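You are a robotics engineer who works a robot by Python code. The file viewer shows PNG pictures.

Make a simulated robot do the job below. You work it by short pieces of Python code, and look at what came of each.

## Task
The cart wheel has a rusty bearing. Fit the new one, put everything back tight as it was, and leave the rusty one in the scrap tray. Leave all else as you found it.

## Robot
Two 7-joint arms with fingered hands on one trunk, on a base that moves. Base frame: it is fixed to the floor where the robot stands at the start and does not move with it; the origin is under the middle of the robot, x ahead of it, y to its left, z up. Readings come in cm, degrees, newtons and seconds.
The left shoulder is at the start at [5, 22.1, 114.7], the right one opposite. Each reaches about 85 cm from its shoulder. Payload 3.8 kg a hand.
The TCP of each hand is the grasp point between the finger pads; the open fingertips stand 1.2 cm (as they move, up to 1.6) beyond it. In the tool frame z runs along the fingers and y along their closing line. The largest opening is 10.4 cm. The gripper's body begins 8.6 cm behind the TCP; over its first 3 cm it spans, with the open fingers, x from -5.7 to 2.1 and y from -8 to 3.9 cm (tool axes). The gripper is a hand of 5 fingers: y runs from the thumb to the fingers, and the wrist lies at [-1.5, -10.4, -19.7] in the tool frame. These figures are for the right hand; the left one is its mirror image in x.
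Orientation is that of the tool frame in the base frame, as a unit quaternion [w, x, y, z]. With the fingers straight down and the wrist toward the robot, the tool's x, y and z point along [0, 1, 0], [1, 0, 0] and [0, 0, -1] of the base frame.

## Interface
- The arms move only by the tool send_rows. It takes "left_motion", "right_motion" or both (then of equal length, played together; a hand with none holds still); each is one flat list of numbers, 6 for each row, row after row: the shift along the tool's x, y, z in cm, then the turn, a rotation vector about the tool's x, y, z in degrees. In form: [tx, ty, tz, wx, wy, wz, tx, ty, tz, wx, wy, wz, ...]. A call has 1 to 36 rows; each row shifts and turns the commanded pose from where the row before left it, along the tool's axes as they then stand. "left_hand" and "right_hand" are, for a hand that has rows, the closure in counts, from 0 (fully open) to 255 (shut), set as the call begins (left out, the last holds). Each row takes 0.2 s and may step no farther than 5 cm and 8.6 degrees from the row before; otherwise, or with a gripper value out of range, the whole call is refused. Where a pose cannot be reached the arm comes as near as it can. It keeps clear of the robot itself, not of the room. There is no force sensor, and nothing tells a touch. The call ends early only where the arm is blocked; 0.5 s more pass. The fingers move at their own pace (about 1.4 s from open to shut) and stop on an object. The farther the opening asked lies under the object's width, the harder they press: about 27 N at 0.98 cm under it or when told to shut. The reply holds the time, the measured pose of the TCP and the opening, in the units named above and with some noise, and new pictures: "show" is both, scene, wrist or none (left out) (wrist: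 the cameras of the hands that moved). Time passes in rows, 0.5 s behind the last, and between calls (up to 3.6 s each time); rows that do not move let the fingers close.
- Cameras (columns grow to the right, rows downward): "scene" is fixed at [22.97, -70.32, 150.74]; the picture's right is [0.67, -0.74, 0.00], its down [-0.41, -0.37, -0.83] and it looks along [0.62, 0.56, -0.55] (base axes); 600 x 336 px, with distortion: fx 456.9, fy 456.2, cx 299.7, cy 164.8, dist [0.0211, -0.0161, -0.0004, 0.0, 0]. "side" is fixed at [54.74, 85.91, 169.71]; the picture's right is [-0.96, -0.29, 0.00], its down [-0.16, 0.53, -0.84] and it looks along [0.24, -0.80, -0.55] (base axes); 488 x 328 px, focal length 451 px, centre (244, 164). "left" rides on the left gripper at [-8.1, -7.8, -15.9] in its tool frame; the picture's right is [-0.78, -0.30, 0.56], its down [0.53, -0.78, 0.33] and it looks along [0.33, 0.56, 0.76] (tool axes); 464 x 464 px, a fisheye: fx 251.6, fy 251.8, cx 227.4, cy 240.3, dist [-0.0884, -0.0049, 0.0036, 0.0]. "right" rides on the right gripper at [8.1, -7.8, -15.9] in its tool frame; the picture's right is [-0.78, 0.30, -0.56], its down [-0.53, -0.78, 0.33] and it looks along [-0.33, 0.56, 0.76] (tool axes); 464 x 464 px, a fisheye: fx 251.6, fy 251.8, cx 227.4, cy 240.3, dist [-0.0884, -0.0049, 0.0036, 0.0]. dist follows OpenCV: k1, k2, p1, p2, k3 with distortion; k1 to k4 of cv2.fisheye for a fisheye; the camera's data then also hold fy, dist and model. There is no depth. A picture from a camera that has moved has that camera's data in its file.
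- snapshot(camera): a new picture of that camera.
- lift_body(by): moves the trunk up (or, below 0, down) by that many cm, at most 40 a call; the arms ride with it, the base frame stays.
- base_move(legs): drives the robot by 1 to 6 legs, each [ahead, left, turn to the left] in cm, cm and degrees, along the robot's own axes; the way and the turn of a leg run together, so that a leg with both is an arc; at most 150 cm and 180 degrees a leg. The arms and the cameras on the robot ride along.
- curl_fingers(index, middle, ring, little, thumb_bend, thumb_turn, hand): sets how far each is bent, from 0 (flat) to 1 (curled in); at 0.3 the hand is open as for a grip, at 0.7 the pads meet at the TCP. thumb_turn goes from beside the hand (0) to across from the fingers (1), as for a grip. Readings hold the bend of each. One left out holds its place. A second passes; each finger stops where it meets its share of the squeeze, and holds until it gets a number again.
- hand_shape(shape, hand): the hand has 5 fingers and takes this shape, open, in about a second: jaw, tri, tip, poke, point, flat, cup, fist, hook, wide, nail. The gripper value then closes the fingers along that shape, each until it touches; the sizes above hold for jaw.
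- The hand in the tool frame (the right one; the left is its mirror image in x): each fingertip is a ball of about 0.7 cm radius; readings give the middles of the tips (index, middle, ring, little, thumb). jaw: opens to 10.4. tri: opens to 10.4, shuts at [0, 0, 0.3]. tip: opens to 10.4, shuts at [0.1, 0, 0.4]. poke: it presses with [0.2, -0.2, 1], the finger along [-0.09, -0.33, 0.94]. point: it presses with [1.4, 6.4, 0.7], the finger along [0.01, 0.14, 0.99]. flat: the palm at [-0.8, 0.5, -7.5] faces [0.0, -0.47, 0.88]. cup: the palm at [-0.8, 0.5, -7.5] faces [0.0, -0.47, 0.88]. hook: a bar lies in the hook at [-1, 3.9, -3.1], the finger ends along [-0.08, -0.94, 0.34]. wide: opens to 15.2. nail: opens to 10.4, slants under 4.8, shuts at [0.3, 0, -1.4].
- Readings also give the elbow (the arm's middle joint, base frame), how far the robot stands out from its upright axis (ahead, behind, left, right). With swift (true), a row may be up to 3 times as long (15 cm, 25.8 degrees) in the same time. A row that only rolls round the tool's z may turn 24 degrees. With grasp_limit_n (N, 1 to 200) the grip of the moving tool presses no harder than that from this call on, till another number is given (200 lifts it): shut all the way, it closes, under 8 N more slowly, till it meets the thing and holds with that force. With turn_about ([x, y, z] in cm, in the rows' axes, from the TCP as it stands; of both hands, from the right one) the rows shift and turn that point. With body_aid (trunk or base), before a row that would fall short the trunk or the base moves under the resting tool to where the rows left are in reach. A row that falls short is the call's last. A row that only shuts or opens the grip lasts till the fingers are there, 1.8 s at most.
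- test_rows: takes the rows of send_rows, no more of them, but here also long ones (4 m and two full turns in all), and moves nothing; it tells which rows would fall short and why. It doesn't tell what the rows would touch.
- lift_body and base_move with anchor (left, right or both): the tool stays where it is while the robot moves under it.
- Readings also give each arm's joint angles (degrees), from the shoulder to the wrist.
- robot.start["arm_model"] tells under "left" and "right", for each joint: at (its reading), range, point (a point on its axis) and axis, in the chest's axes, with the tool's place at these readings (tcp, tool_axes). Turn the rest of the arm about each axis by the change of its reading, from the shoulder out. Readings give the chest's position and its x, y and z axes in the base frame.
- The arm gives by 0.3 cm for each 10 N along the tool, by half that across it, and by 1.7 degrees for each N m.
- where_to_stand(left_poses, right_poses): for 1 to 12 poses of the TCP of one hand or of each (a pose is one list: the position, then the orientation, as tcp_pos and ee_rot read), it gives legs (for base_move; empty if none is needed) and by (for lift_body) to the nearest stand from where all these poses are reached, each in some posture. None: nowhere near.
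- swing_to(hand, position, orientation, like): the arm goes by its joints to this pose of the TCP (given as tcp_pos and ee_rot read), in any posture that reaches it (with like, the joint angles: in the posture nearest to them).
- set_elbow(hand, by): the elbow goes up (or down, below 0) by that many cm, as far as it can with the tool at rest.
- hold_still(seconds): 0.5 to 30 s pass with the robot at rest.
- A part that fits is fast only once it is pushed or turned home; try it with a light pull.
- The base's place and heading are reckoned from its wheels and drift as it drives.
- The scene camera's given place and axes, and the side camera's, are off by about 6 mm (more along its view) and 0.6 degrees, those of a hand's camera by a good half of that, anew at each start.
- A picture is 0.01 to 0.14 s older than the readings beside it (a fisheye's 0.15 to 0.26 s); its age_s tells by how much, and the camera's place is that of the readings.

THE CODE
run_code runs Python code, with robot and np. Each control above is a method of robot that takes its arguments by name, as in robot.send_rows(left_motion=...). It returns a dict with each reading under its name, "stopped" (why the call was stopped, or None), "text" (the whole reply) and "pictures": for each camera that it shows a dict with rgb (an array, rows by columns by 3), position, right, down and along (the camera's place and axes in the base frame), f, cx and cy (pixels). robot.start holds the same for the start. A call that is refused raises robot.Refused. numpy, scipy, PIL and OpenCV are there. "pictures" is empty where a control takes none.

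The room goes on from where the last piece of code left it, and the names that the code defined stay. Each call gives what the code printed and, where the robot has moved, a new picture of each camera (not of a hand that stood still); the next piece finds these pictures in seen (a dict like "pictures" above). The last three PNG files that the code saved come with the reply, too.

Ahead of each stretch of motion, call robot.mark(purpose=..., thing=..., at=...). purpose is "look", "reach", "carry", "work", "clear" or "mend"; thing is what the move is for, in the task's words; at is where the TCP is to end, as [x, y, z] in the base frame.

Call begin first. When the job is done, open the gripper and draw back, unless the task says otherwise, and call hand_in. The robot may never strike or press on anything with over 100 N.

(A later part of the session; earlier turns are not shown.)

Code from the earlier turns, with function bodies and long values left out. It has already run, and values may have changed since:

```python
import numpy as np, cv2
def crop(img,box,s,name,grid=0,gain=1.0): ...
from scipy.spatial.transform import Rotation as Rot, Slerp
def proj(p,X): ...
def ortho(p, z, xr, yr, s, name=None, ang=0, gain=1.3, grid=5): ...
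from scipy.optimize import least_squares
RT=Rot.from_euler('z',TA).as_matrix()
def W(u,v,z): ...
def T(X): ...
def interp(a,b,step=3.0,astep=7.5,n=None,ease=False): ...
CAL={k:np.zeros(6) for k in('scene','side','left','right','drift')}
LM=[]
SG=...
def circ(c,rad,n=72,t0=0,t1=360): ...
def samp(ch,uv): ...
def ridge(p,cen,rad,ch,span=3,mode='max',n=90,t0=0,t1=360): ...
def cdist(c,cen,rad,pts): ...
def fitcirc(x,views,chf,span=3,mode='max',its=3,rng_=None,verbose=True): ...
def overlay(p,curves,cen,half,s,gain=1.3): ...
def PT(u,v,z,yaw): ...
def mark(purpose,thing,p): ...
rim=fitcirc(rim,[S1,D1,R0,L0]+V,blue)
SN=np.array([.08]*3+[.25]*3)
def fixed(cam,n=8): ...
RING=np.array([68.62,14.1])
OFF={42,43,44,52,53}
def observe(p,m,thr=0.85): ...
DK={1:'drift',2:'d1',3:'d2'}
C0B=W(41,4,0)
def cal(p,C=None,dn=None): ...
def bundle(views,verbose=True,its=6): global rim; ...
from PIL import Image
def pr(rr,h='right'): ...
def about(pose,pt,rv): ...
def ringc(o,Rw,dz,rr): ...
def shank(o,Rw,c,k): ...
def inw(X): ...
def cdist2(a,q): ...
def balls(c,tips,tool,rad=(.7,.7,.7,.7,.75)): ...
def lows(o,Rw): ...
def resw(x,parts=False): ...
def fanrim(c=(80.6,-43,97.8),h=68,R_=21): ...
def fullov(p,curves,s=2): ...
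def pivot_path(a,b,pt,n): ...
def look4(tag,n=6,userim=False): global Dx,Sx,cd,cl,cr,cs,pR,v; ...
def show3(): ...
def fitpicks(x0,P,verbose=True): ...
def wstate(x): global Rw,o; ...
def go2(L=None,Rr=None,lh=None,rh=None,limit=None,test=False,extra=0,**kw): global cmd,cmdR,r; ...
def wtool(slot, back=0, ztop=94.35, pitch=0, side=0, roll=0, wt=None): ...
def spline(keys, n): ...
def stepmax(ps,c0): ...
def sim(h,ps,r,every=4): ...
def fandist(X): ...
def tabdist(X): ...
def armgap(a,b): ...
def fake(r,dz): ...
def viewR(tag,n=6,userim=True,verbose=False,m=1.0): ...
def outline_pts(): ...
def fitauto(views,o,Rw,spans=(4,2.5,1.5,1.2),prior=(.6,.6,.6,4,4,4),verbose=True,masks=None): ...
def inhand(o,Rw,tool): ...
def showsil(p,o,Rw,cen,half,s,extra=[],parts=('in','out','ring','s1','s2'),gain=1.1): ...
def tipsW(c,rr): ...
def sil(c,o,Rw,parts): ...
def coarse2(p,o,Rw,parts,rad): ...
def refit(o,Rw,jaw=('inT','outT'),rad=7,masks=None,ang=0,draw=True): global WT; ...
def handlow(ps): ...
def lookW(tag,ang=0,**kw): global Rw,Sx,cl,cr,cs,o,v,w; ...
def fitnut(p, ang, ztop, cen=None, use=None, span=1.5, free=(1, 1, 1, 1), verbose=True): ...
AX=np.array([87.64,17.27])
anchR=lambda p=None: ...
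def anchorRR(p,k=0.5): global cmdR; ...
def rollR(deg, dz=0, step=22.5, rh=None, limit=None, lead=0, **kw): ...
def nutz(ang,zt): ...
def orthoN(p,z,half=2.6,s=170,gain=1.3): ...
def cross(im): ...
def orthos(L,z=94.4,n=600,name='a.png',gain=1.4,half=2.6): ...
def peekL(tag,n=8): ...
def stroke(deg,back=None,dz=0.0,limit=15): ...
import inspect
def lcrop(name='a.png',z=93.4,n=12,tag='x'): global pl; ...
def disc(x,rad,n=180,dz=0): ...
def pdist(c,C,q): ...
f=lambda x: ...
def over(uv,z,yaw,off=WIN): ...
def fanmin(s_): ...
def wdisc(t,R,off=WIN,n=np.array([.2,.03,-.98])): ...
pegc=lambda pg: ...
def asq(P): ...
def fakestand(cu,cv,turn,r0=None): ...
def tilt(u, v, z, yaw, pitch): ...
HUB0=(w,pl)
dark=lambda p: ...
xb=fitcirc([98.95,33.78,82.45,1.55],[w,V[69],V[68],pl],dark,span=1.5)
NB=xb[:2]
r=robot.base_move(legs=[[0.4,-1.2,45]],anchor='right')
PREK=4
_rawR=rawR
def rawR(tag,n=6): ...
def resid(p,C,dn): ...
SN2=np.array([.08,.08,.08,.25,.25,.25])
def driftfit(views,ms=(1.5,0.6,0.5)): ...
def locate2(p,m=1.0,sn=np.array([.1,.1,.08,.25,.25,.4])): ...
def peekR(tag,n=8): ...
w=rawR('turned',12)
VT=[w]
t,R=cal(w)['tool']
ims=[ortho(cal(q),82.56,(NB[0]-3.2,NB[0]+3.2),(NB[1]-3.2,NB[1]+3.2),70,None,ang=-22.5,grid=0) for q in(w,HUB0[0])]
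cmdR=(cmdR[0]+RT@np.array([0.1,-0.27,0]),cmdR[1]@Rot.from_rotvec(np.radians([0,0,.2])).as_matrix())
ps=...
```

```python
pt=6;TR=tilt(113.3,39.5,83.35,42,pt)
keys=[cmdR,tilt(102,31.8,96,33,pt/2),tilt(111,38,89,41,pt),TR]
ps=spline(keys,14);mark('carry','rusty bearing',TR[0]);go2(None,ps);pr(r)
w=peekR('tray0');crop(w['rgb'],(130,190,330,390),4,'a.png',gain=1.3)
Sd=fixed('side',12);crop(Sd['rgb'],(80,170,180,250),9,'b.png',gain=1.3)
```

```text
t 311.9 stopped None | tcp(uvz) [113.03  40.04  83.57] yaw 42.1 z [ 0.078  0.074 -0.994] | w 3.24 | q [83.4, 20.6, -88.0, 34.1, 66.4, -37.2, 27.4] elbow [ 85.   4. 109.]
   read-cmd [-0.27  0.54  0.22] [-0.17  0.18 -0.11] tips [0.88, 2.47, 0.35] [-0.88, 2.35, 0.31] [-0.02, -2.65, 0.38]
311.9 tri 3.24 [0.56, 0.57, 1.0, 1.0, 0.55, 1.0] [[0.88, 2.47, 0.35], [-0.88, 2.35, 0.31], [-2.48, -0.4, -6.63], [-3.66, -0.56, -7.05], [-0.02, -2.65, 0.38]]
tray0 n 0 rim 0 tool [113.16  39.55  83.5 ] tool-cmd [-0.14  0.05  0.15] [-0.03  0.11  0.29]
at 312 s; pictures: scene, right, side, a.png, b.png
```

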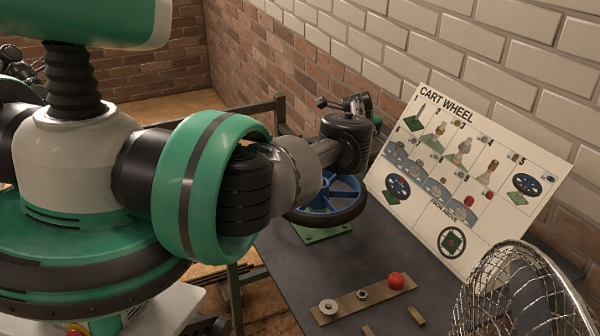

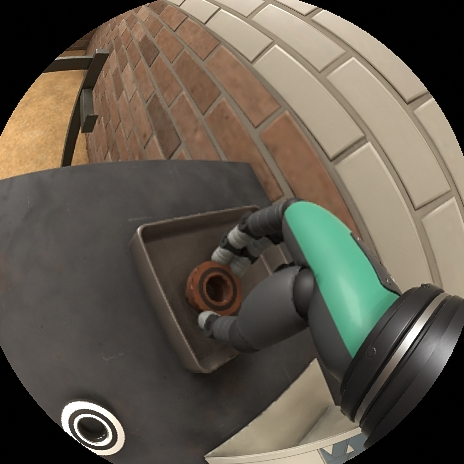

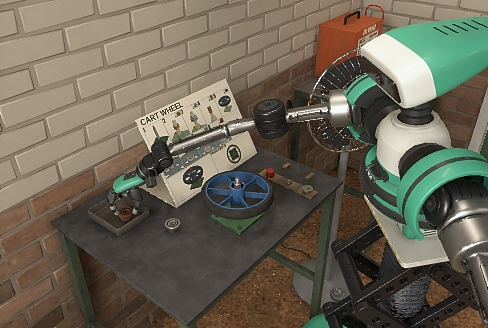

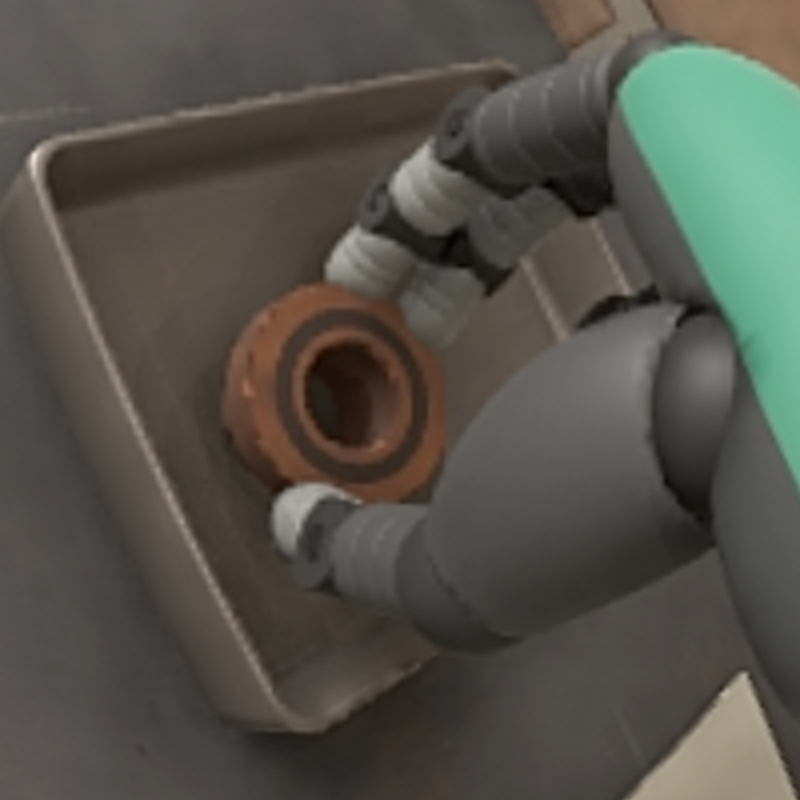

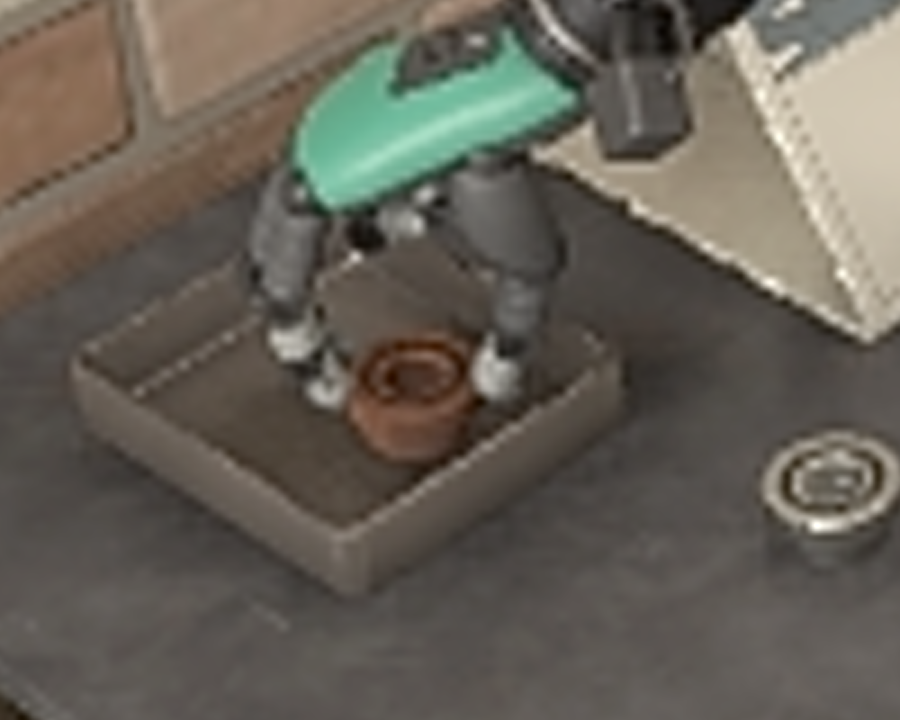

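```python
G=(cmdR[0]+[0,0,-0.42],cmdR[1]);go2(None,[G])
yw=52;U1=(G[0]+[0,0,1.2],G[1])
keys=[U1,tilt(111.5,39,87.2,43,5),tilt(104,35.8,88,49,2),PT(*NB,85.2,yw)]
ps=[G,G,G,U1]+spline(keys,11);print(stepmax(ps,cmdR));s_=sim('right',ps,r,5)
mark('reach','new bearing',W(*NB,82.7));go2(None,ps,rh=108);pr(r)
if 46 not in OFF: OFF=type(OFF)(list(OFF)+[46])
w=peekR('nb0',10)
Image.fromarray(cross(ortho(cal(w),82.56,(NB[0]-4,NB[0]+4),(NB[1]-4,NB[1]+4),100,None,ang=-22.5,grid=0))).save('a.png')
def ringfit(p,x,rad=1.53,fixz=True):
    x=np.array(x,float);c=cal(p)
    for sp in(2.5,1.2):
        q=ridge(p,W(*x),rad,dark(p),sp)[0]
        s=least_squares(lambda y:np.r_[cdist(c,W(*y),rad,q),(y[2]-x[2])*(1000 if fixz else 0.1)],x,loss='cauchy',f_scale=.25,diff_step=1e-5);x=s.x
    print('ring',x.round(2),'res',np.median(np.abs(s.fun)).round(2),len(q));return x
ringfit(w,[*NB,82.56]);ringfit(w,[*NB,82.56],fixz=False)
Sd=fixed('side',12);crop(Sd['rgb'],(80,160,230,260),6,'b.png',gain=1.3)
```

```text
t 312.6 stopped None | tcp(uvz) [113.15  40.05  83.21] yaw 42.1 z [ 0.078  0.074 -0.994] | w 3.24 | q [83.1, 19.8, -87.7, 32.6, 66.8, -36.8, 26.4] elbow [ 85.   4. 109.]
   read-cmd [-0.15  0.55  0.28] [-0.17  0.18 -0.11] tips [0.88, 2.47, 0.35] [-0.88, 2.35, 0.31] [-0.02, -2.65, 0.38]
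(np.float64(1.9), np.float64(1.6))
4 [113.  39.  85.] m 35 e 0.0 [ 85.  22. -88.  37.  66. -40.  28.] el [ 86.   4. 110.] wr [105.  30. 104.]
9 [106.  37.  88.] m 57 e 0.0 [ 89.  38. -90.  70.  61. -49.  40.] el [ 89.  -4. 112.] wr [ 99.  27. 108.]
14 [99. 34. 85.] m 54 e 0.0 [ 86.  45. -93.  87.  56. -51.  48.] el [ 90.  -7. 111.] wr [ 94.  25. 105.]
t 317.1 stopped None | tcp(uvz) [98.55 34.3  85.34] yaw 52.1 z [ 0.004  0.005 -1.   ] | w 6.13 | q [88.4, 45.3, -95.6, 88.6, 55.6, -50.3, 49.9] elbow [ 90.  -8. 112.]
   read-cmd [-0.29  0.49  0.14] [-0.39 -0.02 -0.14] tips [0.9, 3.73, 0.41] [-0.96, 3.67, 0.43] [-0.02, -3.83, 0.35]
317.1 tri 6.13 [0.47, 0.47, 0.95, 0.96, 0.46, 1.0] [[0.9, 3.73, 0.41], [-0.96, 3.67, 0.43], [-2.47, -0.74, -5.48], [-3.56, -0.76, -6.19], [-0.02, -3.83, 0.35]]
nb0 n 0 rim 12 tool [98.66 33.87 85.28] tool-cmd [-0.19  0.05  0.08] [-0.47  0.15 -0.07]
ring [98.78 33.8  82.56] res 0.3 89
ring [98.76 33.79 82.6 ] res 0.3 87
at 317 s; pictures: scene, right, side, a.png, b.png
```

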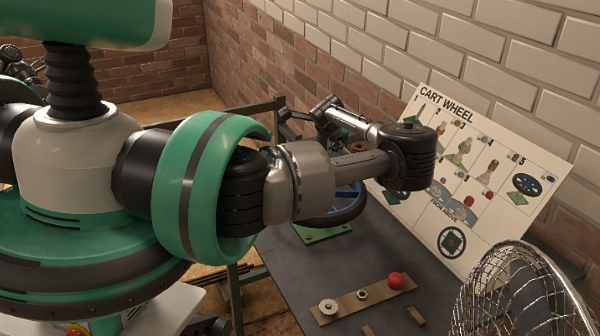

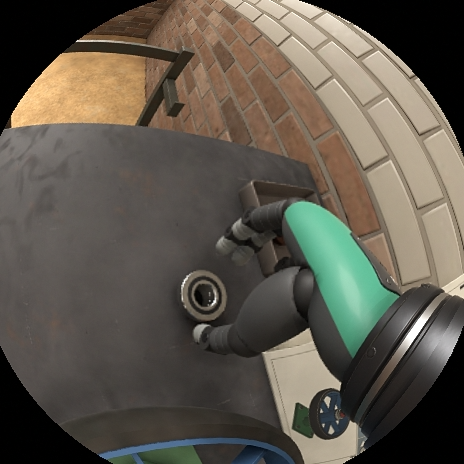

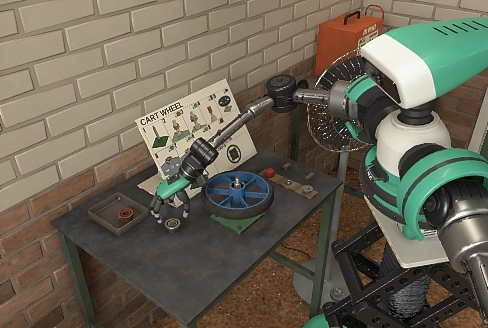

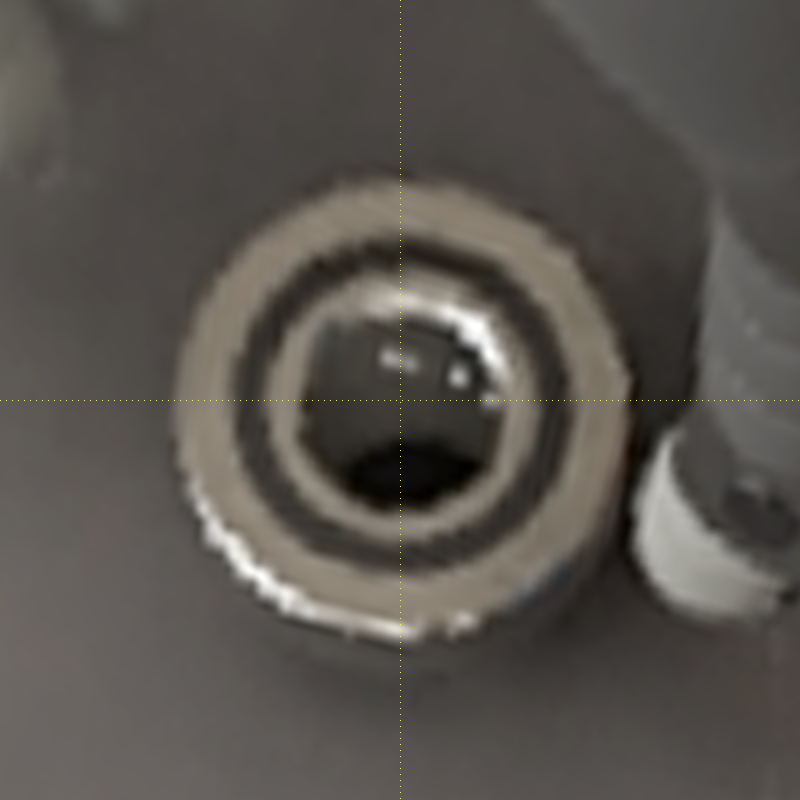

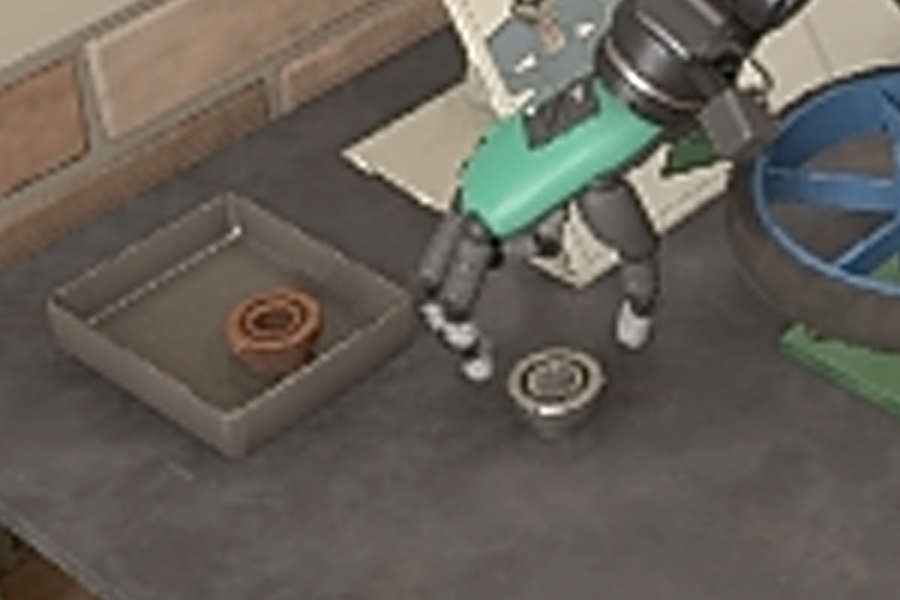

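```python
G=PT(NB[0]+0.1,NB[1]-0.06,82.57,yw)
go2(None,interp(cmdR,G,n=3))
go2(None,[G]*5,rh=255,limit=25);pr(r)
w=peekR('nb1',8);x=ringfit(w,[*NB,82.56],fixz=False);t,R=cal(w)['tool'];print('in tool',(R.T@(W(*x)-t)).round(2))
U1=(G[0]+[0,0,1.5],G[1])
keys=[U1,PT(98.8,33.6,91,48),PT(96,29,98,38),PT(89.5,19.7,99,25),PT(AX[0],AX[1],98.6,22)]
ps=[U1]+spline(keys,14);print(stepmax(ps,cmdR));s_=sim('right',ps,r,3);print([T(p_[0]).round(1).tolist() for p_ in ps]);go2(None,ps,test=True)
```

```text
t 318.2 stopped None | tcp(uvz) [98.79 34.09 82.8 ] yaw 52.1 z [-0.001 -0.002 -1.   ] | w 6.13 | q [85.9, 44.1, -96.0, 85.8, 54.3, -47.9, 49.8] elbow [ 90.  -7. 111.]
   read-cmd [-0.15  0.33  0.23] [ 0.12 -0.05 -0.14] tips [0.9, 3.73, 0.41] [-0.96, 3.67, 0.43] [-0.02, -3.83, 0.35]
t 320.7 stopped None | tcp(uvz) [98.98 34.23 83.14] yaw 52.0 z [ 0.002 -0.001 -1.   ] | w 2.71 | q [86.1, 44.0, -95.9, 85.7, 54.5, -48.1, 49.7] elbow [ 89.  -7. 111.]
   read-cmd [0.04 0.47 0.57] [-0.04 -0.09 -0.04] tips [0.93, 1.87, 0.38] [-0.98, 1.85, 0.31] [-0.11, -2.4, 0.31]
320.7 tri 2.71 [0.61, 0.62, 1.0, 1.0, 0.58, 1.0] [[0.93, 1.87, 0.38], [-0.98, 1.85, 0.31], [-2.53, -0.56, -6.47], [-3.71, -0.61, -7.01], [-0.11, -2.4, 0.31]]
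nb1 n 0 rim 7 tool [99.01 33.87 83.09] tool-cmd [0.06 0.11 0.52] [ 0.05 -0.07  0.29]
ring [99.26 33.65 81.89] res 0.28 52
in tool [-0.33 -0.01  1.2 ]
(np.float64(2.4), np.float64(2.9))
2 [99. 34. 88.] m 53 e 0.0 [ 90.  45. -94.  88.  58. -54.  49.] el [ 90.  -7. 113.] wr [ 93.  25. 108.]
5 [98. 32. 94.] m 48 e 0.0 [ 96.  49. -92.  96.  60. -64.  55.] el [ 90.  -9. 115.] wr [ 92.  24. 114.]
8 [95. 28. 99.] m 35 e 0.0 [101.  55. -90. 109.  59. -76.  66.] el [ 90. -12. 117.] wr [ 88.  20. 118.]
11 [91. 22. 99.] m 20 e 0.0 [102.  63. -90. 124.  58. -85.  79.] el [ 89. -16. 117.] wr [ 83.  16. 119.]
14 [88. 17. 99.] m 7 e 0.0 [102.  70. -90. 137.  58. -92.  89.] el [ 88. -19. 117.] wr [ 79.  12. 118.]
[[98.9, 33.8, 84.1], [99.0, 33.9, 85.5], [99.0, 33.9, 87.8], [98.9, 33.8, 90.1], [98.6, 33.2, 92.3], [98.0, 32.3, 94.4], [97.2, 31.0, 96.2], [96.3, 29.5, 97.7], [95.2, 27.8, 98.7], [94.0, 25.9, 99.2], [92.6, 24.0, 99.4], [91.3, 22.1, 99.3], [89.9, 20.2, 99.1], [88.5, 18.4, 98.8], [87.6, 17.3, 98.6]]
15 rows: every row is in reach
right fingertips at the last pose, as now bent (base frame): [[89.2, -16.7, 98.5], [89.2, -18.5, 98.5], [86.7, -20.1, 105.3], [86.7, -21.3, 105.8], [84.9, -17.7, 98.5]]
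at 321 s; pictures: scene, right, side
```

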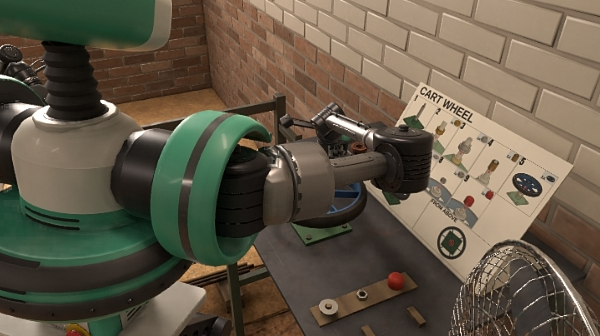

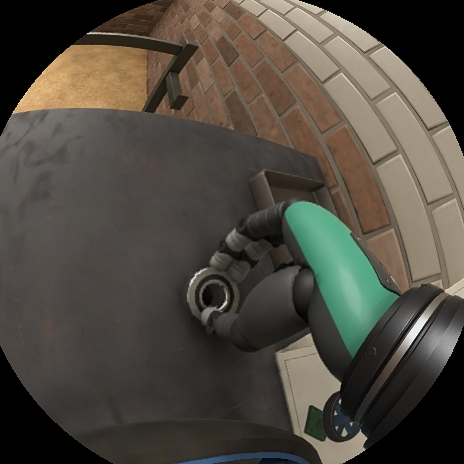

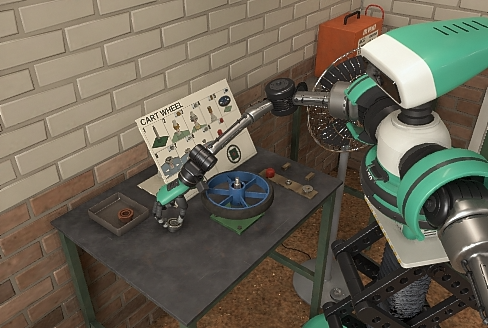

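```python
mark('mend','new bearing',W(*NB,82.3))
go2(None,[G],rh=112);pr(r)
w2=peekR('nb2',12);x=ringfit(w2,[*NB,82.4],fixz=False)
c2=cal(w2);ims=[]
for z in(82.0,82.3,82.6):
    xx=ringfit(w2,[*NB,z]);ims.append(overlay(w2,[circ(W(*xx),2.23,60),circ(W(*xx),1.53,40)],W(*xx),36,6))
Image.fromarray(np.hstack(ims)).save('a.png')
Sd=fixed('side',12);crop(Sd['rgb'],(140,190,210,240),12,'b.png',gain=1.3)
```

```text
t 322.0 stopped None | tcp(uvz) [98.79 34.16 82.81] yaw 52.1 z [-0. -0. -1.] | w 5.9 | q [85.8, 44.0, -96.0, 85.7, 54.2, -47.9, 49.9] elbow [ 90.  -7. 111.]
   read-cmd [-0.15  0.41  0.24] [ 0.02  0.01 -0.14] tips [0.93, 3.58, 0.38] [-0.83, 3.67, 0.45] [-0.06, -3.8, 0.31]
322.0 tri 5.9 [0.47, 0.47, 0.95, 0.96, 0.48, 0.99] [[0.93, 3.58, 0.38], [-0.83, 3.67, 0.45], [-2.49, -0.64, -5.61], [-3.66, -0.88, -6.16], [-0.06, -3.8, 0.31]]
nb2 n 0 rim 6 tool [98.94 33.8  82.69] tool-cmd [-0.01  0.04  0.12] [ 0.15 -0.07  0.23]
ring [98.87 33.87 82.44] res 0.31 72
ring [99.12 33.84 82.  ] res 0.46 51
ring [99.01 33.73 82.3 ] res 0.37 76
ring [98.76 33.84 82.6 ] res 0.38 74
at 322 s; pictures: scene, right, side, a.png, b.png
```

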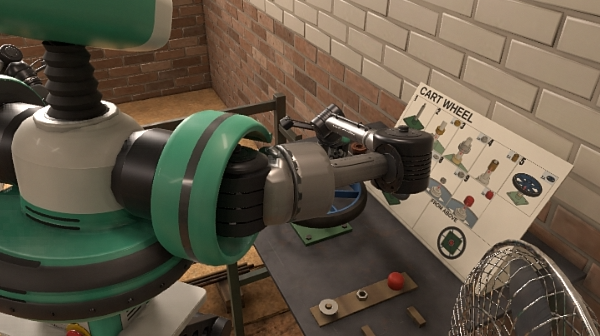

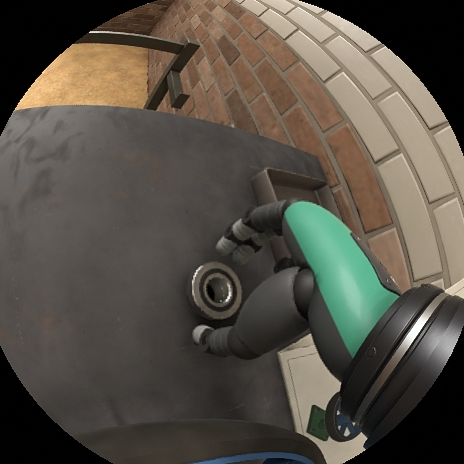

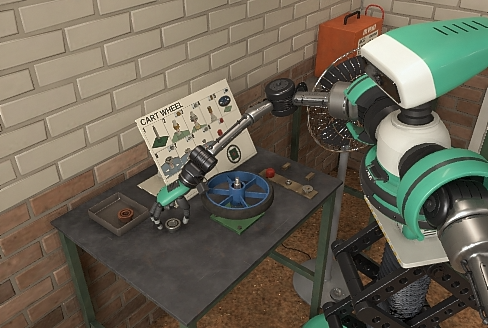

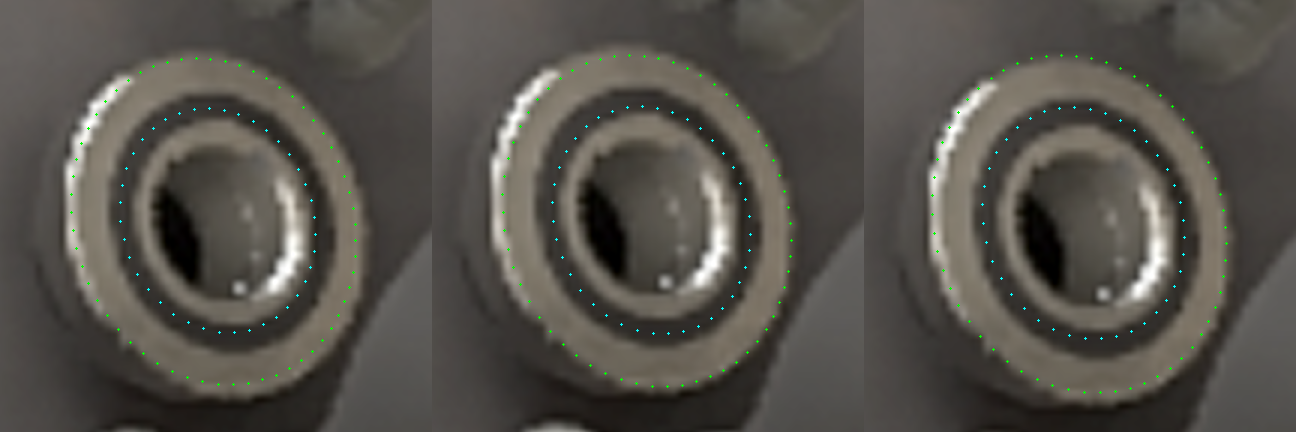

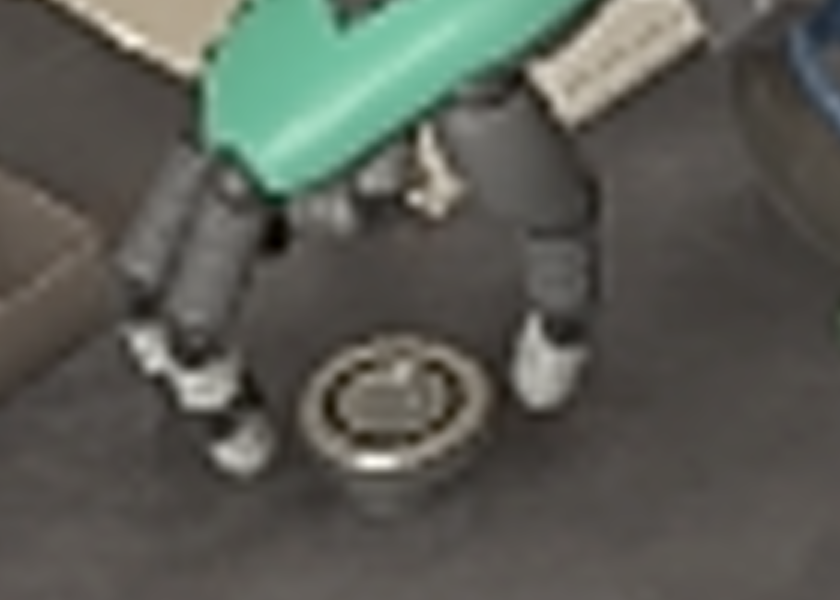

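```python
def inhandring(p,z0=0.1):
    t,R=cal(p)['tool'];x=ringfit(p,T(t+R@np.array([0,0,z0])),fixz=False);o_=R.T@(W(*x)-t);print('in tool',o_.round(2));return o_
inhandring(VT[0])
G=PT(NB[0]+0.08,NB[1]-0.04,82.15,yw);mark('reach','new bearing',G[0])
go2(None,[G]*5,rh=255,limit=25);pr(r)
w=peekR('nb3',10);inhandring(w);crop(w['rgb'],(170,240,270,340),8,'a.png',gain=1.3)
```

```text
ring [93.57 24.41 99.46] res 0.28 75
in tool [ 0.4  -0.37 -0.57]
t 323.5 stopped None | tcp(uvz) [98.8  34.25 82.3 ] yaw 52.1 z [-0. -0. -1.] | w 3.76 | q [85.4, 44.0, -96.1, 85.6, 53.8, -47.6, 50.2] elbow [ 89.  -7. 111.]
   read-cmd [-0.13  0.48  0.15] [ 0.02  0.01 -0.14] tips [0.86, 2.56, 0.44] [-0.93, 2.45, 0.26] [0.03, -2.73, 0.28]
323.5 tri 3.76 [0.56, 0.57, 0.98, 0.98, 0.55, 1.0] [[0.86, 2.56, 0.44], [-0.93, 2.45, 0.26], [-2.48, -0.69, -5.89], [-3.66, -0.82, -6.49], [0.03, -2.73, 0.28]]
nb3 n 0 rim 7 tool [98.87 33.82 82.25] tool-cmd [-0.06  0.05  0.1 ] [ 0.15 -0.05  0.21]
ring [98.7  33.79 82.55] res 0.33 79
in tool [ 0.11 -0.13 -0.3 ]
at 323 s; pictures: scene, right, side, a.png
```

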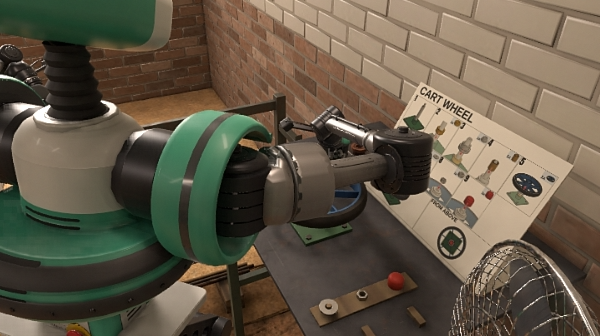

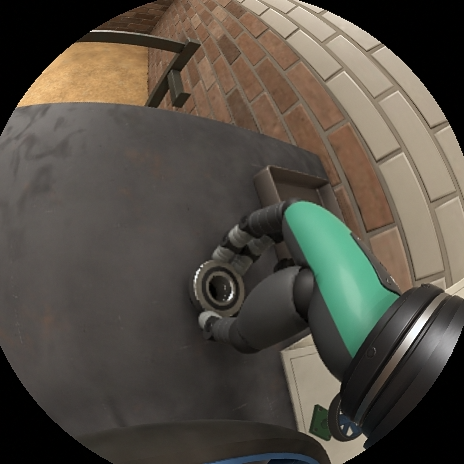

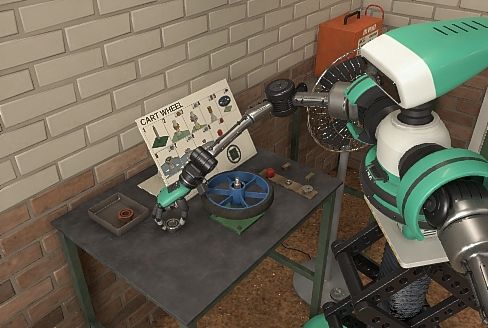

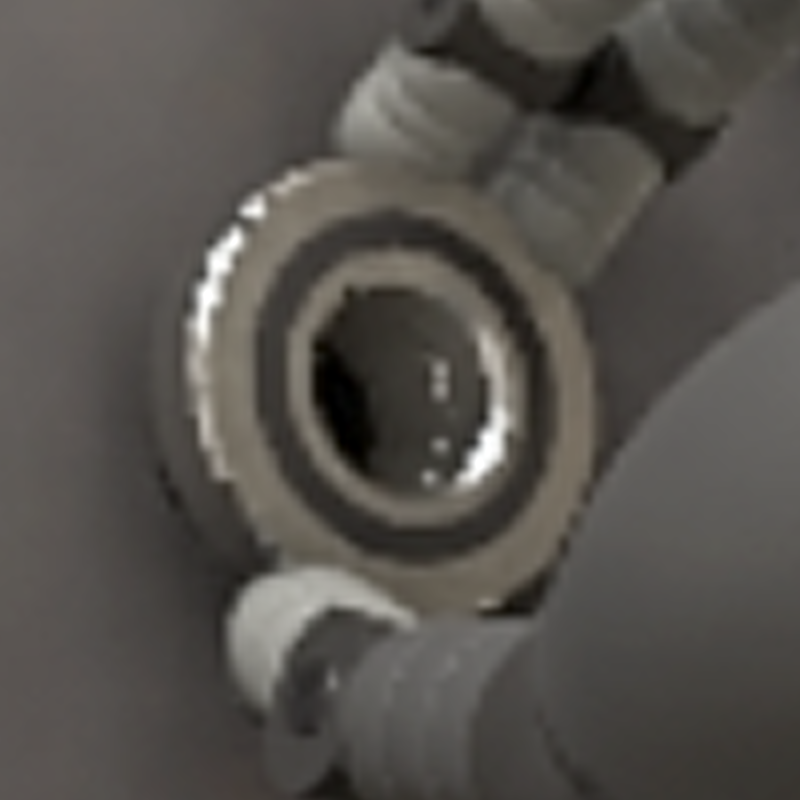

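```python
NBIN0=w
U1=(G[0]+[0,0,1.5],G[1])
keys=[U1,PT(98.8,33.6,91,48),PT(96,29,97.7,38),PT(89.8,20,98.8,25),PT(AX[0],AX[1],98.2,22)]
ps=[U1]+spline(keys,14);print(stepmax(ps,cmdR))
mark('carry','new bearing',W(*AX,92.8));go2(None,ps);pr(r)
w=peekR('nb4',10);inhandring(w);crop(w['rgb'],(150,220,290,380),6,'a.png',gain=1.3)
```

```text
(np.float64(2.4), np.float64(3.1))
t 327.1 stopped None | tcp(uvz) [87.38 17.52 98.35] yaw 22.4 z [ 0.002 -0.001 -1.   ] | w 3.4 | q [101.1, 70.3, -89.5, 138.2, 56.7, -91.6, 89.3] elbow [ 88. -20. 117.]
   read-cmd [-0.26  0.25  0.15] [-0.06 -0.09 -0.39] tips [0.83, 2.64, 0.4] [-0.92, 2.4, 0.35] [0.15, -2.69, 0.26]
327.1 tri 3.4 [0.56, 0.57, 1.0, 1.0, 0.55, 1.0] [[0.83, 2.64, 0.4], [-0.92, 2.4, 0.35], [-2.52, -0.44, -6.47], [-3.79, -0.62, -7.03], [0.15, -2.69, 0.26]]
nb4 n 18 rim 47 tool [87.54 17.03 98.34] tool-cmd [-0.1  -0.24  0.14] [-0.15  0.16 -0.05]
ring [87.65 17.12 98.11] res 0.33 77
in tool [0.04 0.14 0.24]
at 327 s; pictures: scene, right, side, a.png
```

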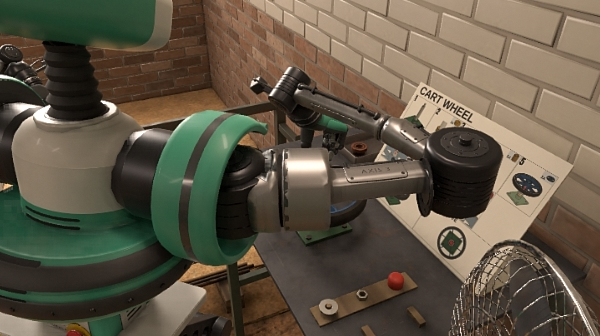

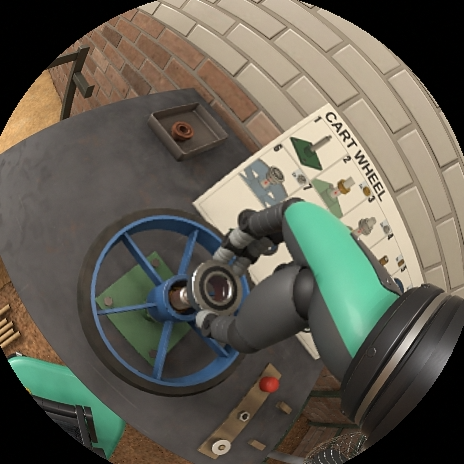

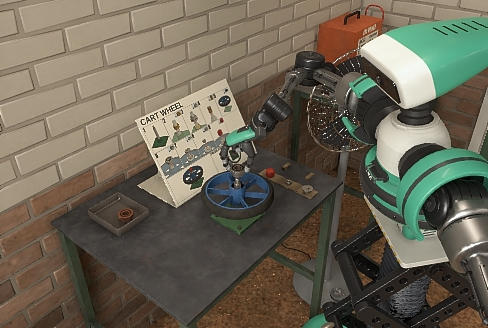

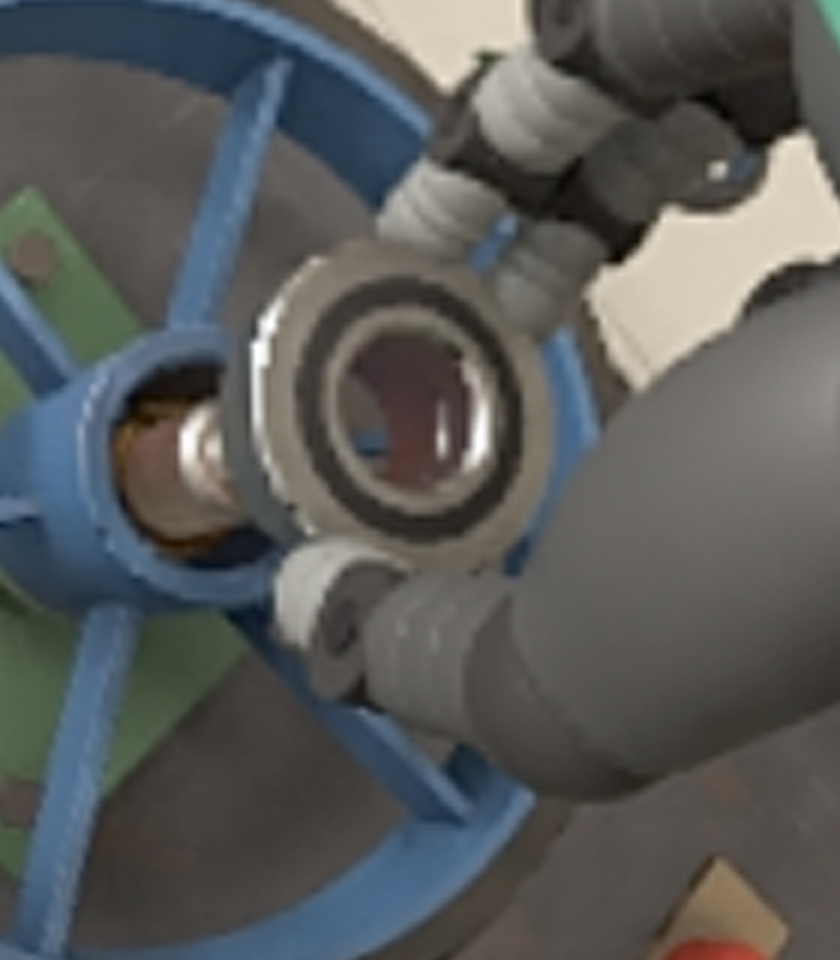

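```python
w=peekR('nb5',16);NB5=w
def discfit(p,x0,rad=1.53,ch=None,extra=None,spans=(2.5,1.2,1.2)):
    c=cal(p);x=np.array(x0,float);ch=dark(p) if ch is None else ch
    for sp in spans:
        C=disc(x,rad,90);a=proj(c,C);tg=np.roll(a,-1,0)-np.roll(a,1,0);nn=np.c_[tg[:,1],-tg[:,0]];nn/=np.linalg.norm(nn,axis=1)[:,None]
        ss=np.arange(-sp,sp+.01,.1);pf=samp(cv2.GaussianBlur(ch,(0,0),0.9),a[:,None]+ss[None,:,None]*nn[:,None]);k=pf.argmax(1);ok=(k>0)&(k<len(ss)-1);q=(a+ss[k,None]*nn)[ok]
        s=least_squares(lambda y:np.r_[pdist(c,disc(y,rad,360),q),extra(y) if extra else []],x,loss='cauchy',f_scale=.3,x_scale=[1,1,1,20,20],diff_step=None);x=s.x
    t,R=c['tool'];nrm=RT@Rot.from_rotvec(np.radians([x[3],x[4],0])).as_matrix()[:,2]
    print('disc',x.round(2),'res',np.median(np.abs(s.fun)).round(2),len(q),'in tool',(R.T@(W(*x[:3])-t)).round(2),'n',(R.T@nrm).round(3));return x
for p_ in(w2,NBIN0,VT[0],w):
    t,R=cal(p_)['tool'];x=discfit(p_,[*T(t+R@[0,0,0.0]),0.1,0.1])
Sd=fixed('side',24);S=fixed('scene',16)
cv=[disc(x,2.23,60),disc(x,2.23,60,-.8),disc(x,1.85,60,-2.2)]
Image.fromarray(np.hstack([overlay(Sd,cv+[circ(W(*AX,94.62),.6,20),circ(W(*AX,92.15),2.3,40)],W(*AX,96),22,14),overlay(Sd,[],W(*AX,96),22,14)])).save('a.png')
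Image.fromarray(np.hstack([overlay(w,cv+[disc(x,1.53,40)],W(*x[:3]),44,7),overlay(NBIN0,[],cal(NBIN0)['tool'][0],44,7)])).save('b.png')
```

```text
nb5 n 18 rim 47 tool [87.52 17.02 98.36] tool-cmd [-0.12 -0.25  0.16] [-0.15  0.18 -0.07]
disc [98.83 33.77 82.54  0.43  0.41] res 0.1 90 in tool [ 0.07 -0.09  0.14] n [-0.011 -0.004 -1.   ]
disc [98.72 33.85 82.55  0.55  0.55] res 0.1 90 in tool [ 0.14 -0.07 -0.3 ] n [-0.014 -0.004 -1.   ]
disc [93.85 24.34 99.05  0.75  0.31] res 0.1 90 in tool [ 0.22 -0.15 -0.16] n [-0.014 -0.002 -1.   ]
disc [87.33 17.22 98.56  1.4  -0.31] res 0.09 90 in tool [ 0.26 -0.1  -0.2 ] n [-0.017 -0.012 -1.   ]
at 327 s; pictures: a.png, b.png
```

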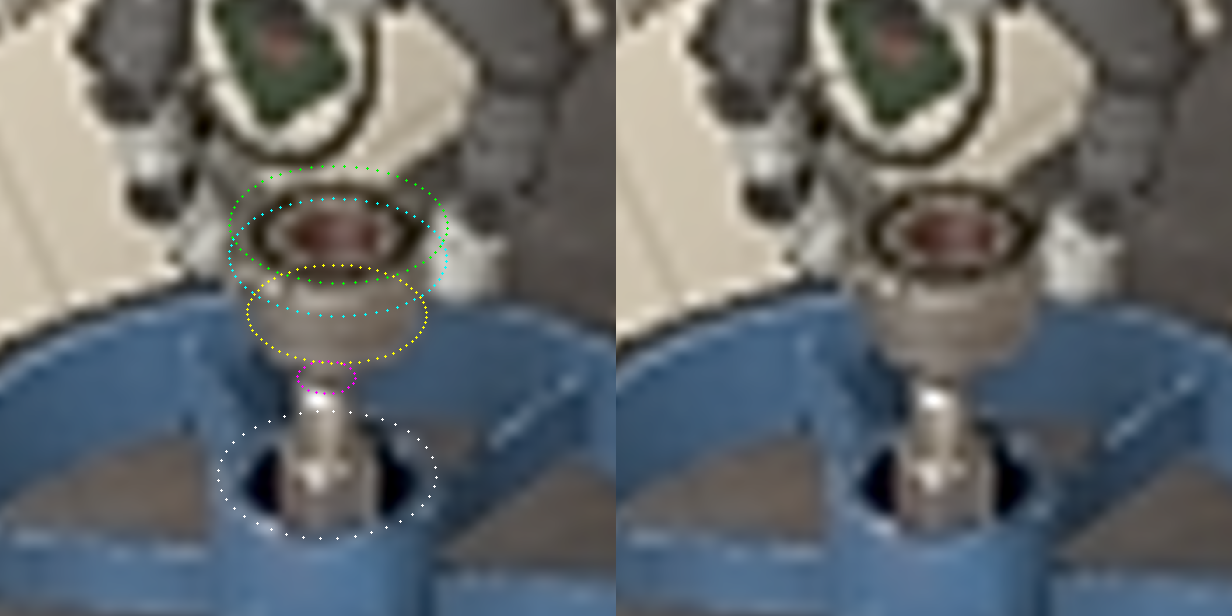

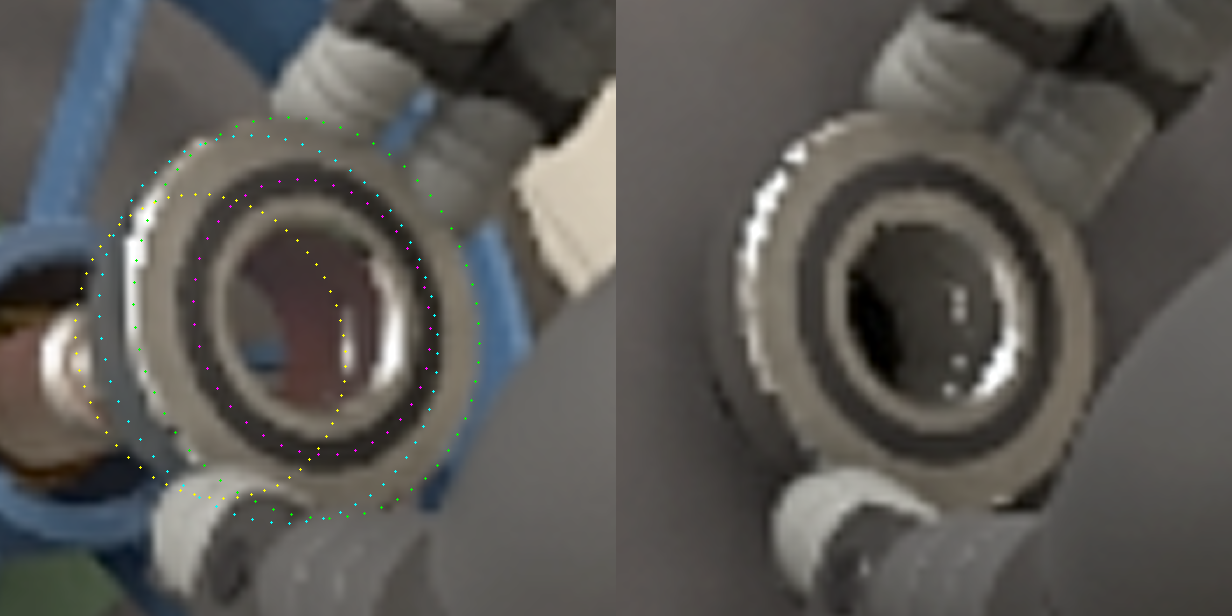

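```python
off=np.array([0.25,0.06]);yw=22
G=PT(AX[0]+off[0],AX[1]+off[1],95.45,yw)
go2(None,[PT(AX[0]+off[0],AX[1]+off[1],97.5,yw)]+interp(PT(AX[0]+off[0],AX[1]+off[1],97.5,yw),G,n=3))
def bshow(tag):
    global w,x,Sd
    w=peekR(tag,12);t,R=cal(w)['tool'];x=discfit(w,[*T(t+R@[0.2,-.04,-0.08]),0.1,0.1]);b=T(t+R@[0.2,-.04,-0.08]);print('by grip',b.round(2),(b[:2]-AX).round(2))
    Sd=fixed('side',16);cv=[disc(x,2.23,60),disc(x,2.23,60,-.8)]
    Image.fromarray(np.hstack([overlay(Sd,[],W(*AX,93.5),20,15),overlay(w,[circ(W(*AX,92.15),2.3,40),circ(W(*AX,92.15),1.88,40)],W(*AX,93.5),50,6)])).save('a.png')
bshow('nb6')
```

```text
t 328.4 stopped None | tcp(uvz) [87.62 17.59 95.66] yaw 22.4 z [-0. -0. -1.] | w 3.38 | q [97.7, 70.1, -91.6, 137.8, 52.0, -89.3, 90.7] elbow [ 89. -20. 116.]
   read-cmd [-0.27  0.26  0.21] [ 0.02 -0.01 -0.39] tips [0.83, 2.64, 0.4] [-0.92, 2.4, 0.35] [0.03, -2.72, 0.3]
nb6 n 18 rim 43 tool [87.79 17.18 95.68] tool-cmd [-0.1  -0.15  0.23] [-0.04  0.1  -0.17]
disc [87.63 17.32 95.89  1.53  0.56] res 0.09 90 in tool [ 0.19 -0.1  -0.21] n [-0.027 -0.    -1.   ]
by grip [87.68 17.35 95.76] [0.04 0.08]
at 328 s; pictures: scene, right, side, a.png
```

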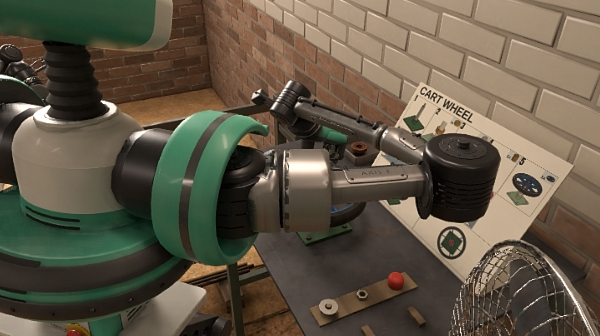

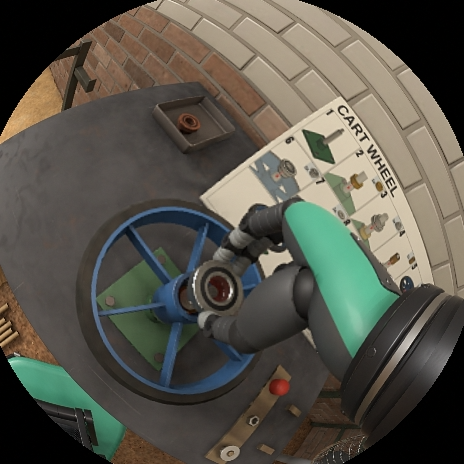

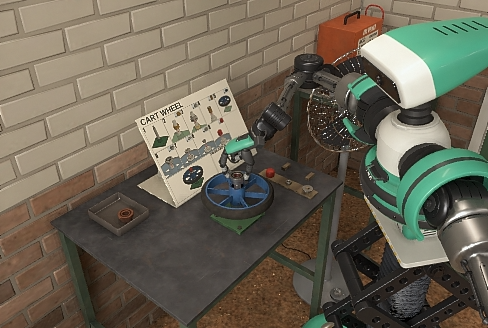

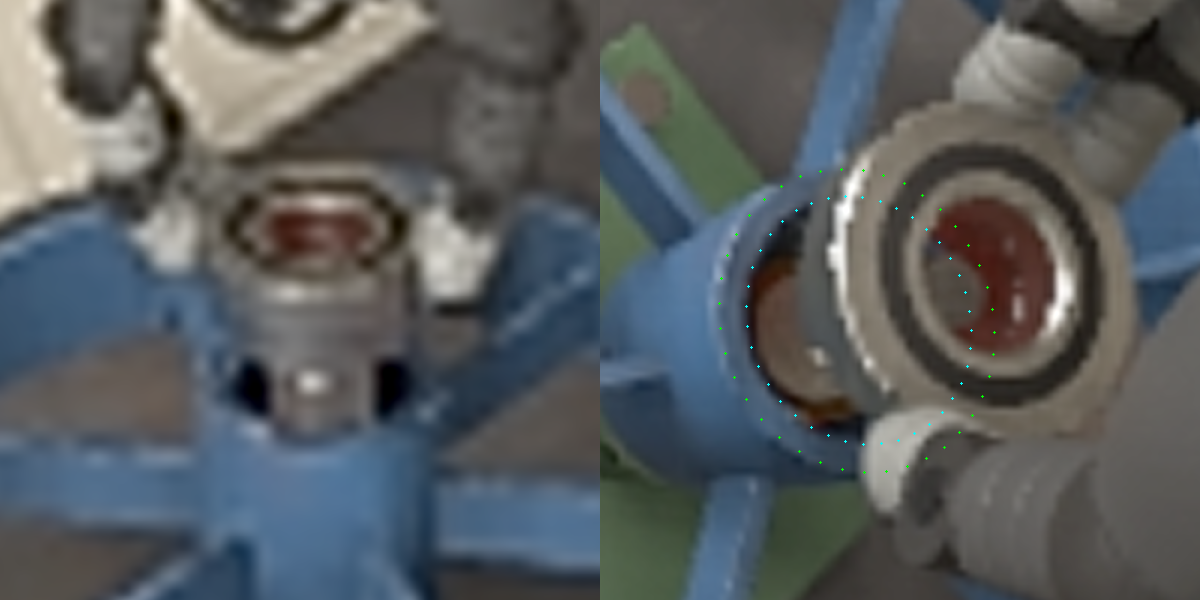

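```python
off=np.array([0.22,0.0])
G=PT(AX[0]+off[0],AX[1]+off[1],93.6,yw);mark('work','new bearing',W(*AX,92.8))
go2(None,interp(PT(AX[0]+off[0],AX[1]+off[1],95.45,yw),G,n=5))
bshow('nb7');pr(r)
```

```text
t 329.8 stopped None | tcp(uvz) [87.8  17.46 93.91] yaw 22.4 z [-0. -0. -1.] | w 3.32 | q [95.5, 70.2, -93.0, 137.5, 49.0, -87.7, 91.5] elbow [ 88. -20. 115.]
   read-cmd [-0.06  0.19  0.31] [ 0.02 -0.01 -0.39] tips [0.99, 2.51, 0.38] [-0.74, 2.46, 0.42] [-0.07, -2.71, 0.33]
nb7 n 15 rim 37 tool [87.82 17.15 93.86] tool-cmd [-0.04 -0.12  0.26] [ 0.06  0.09 -0.18]
disc [87.62 17.29 94.13  1.73  1.75] res 0.09 90 in tool [ 0.2  -0.13 -0.27] n [-0.038  0.016 -0.999]
by grip [87.7  17.32 93.94] [0.06 0.05]
329.8 tri 3.32 [0.56, 0.57, 1.0, 1.0, 0.58, 1.0] [[0.99, 2.51, 0.38], [-0.74, 2.46, 0.42], [-2.52, -0.44, -6.47], [-3.79, -0.62, -7.03], [-0.07, -2.71, 0.33]]
at 330 s; pictures: scene, right, side, a.png
```

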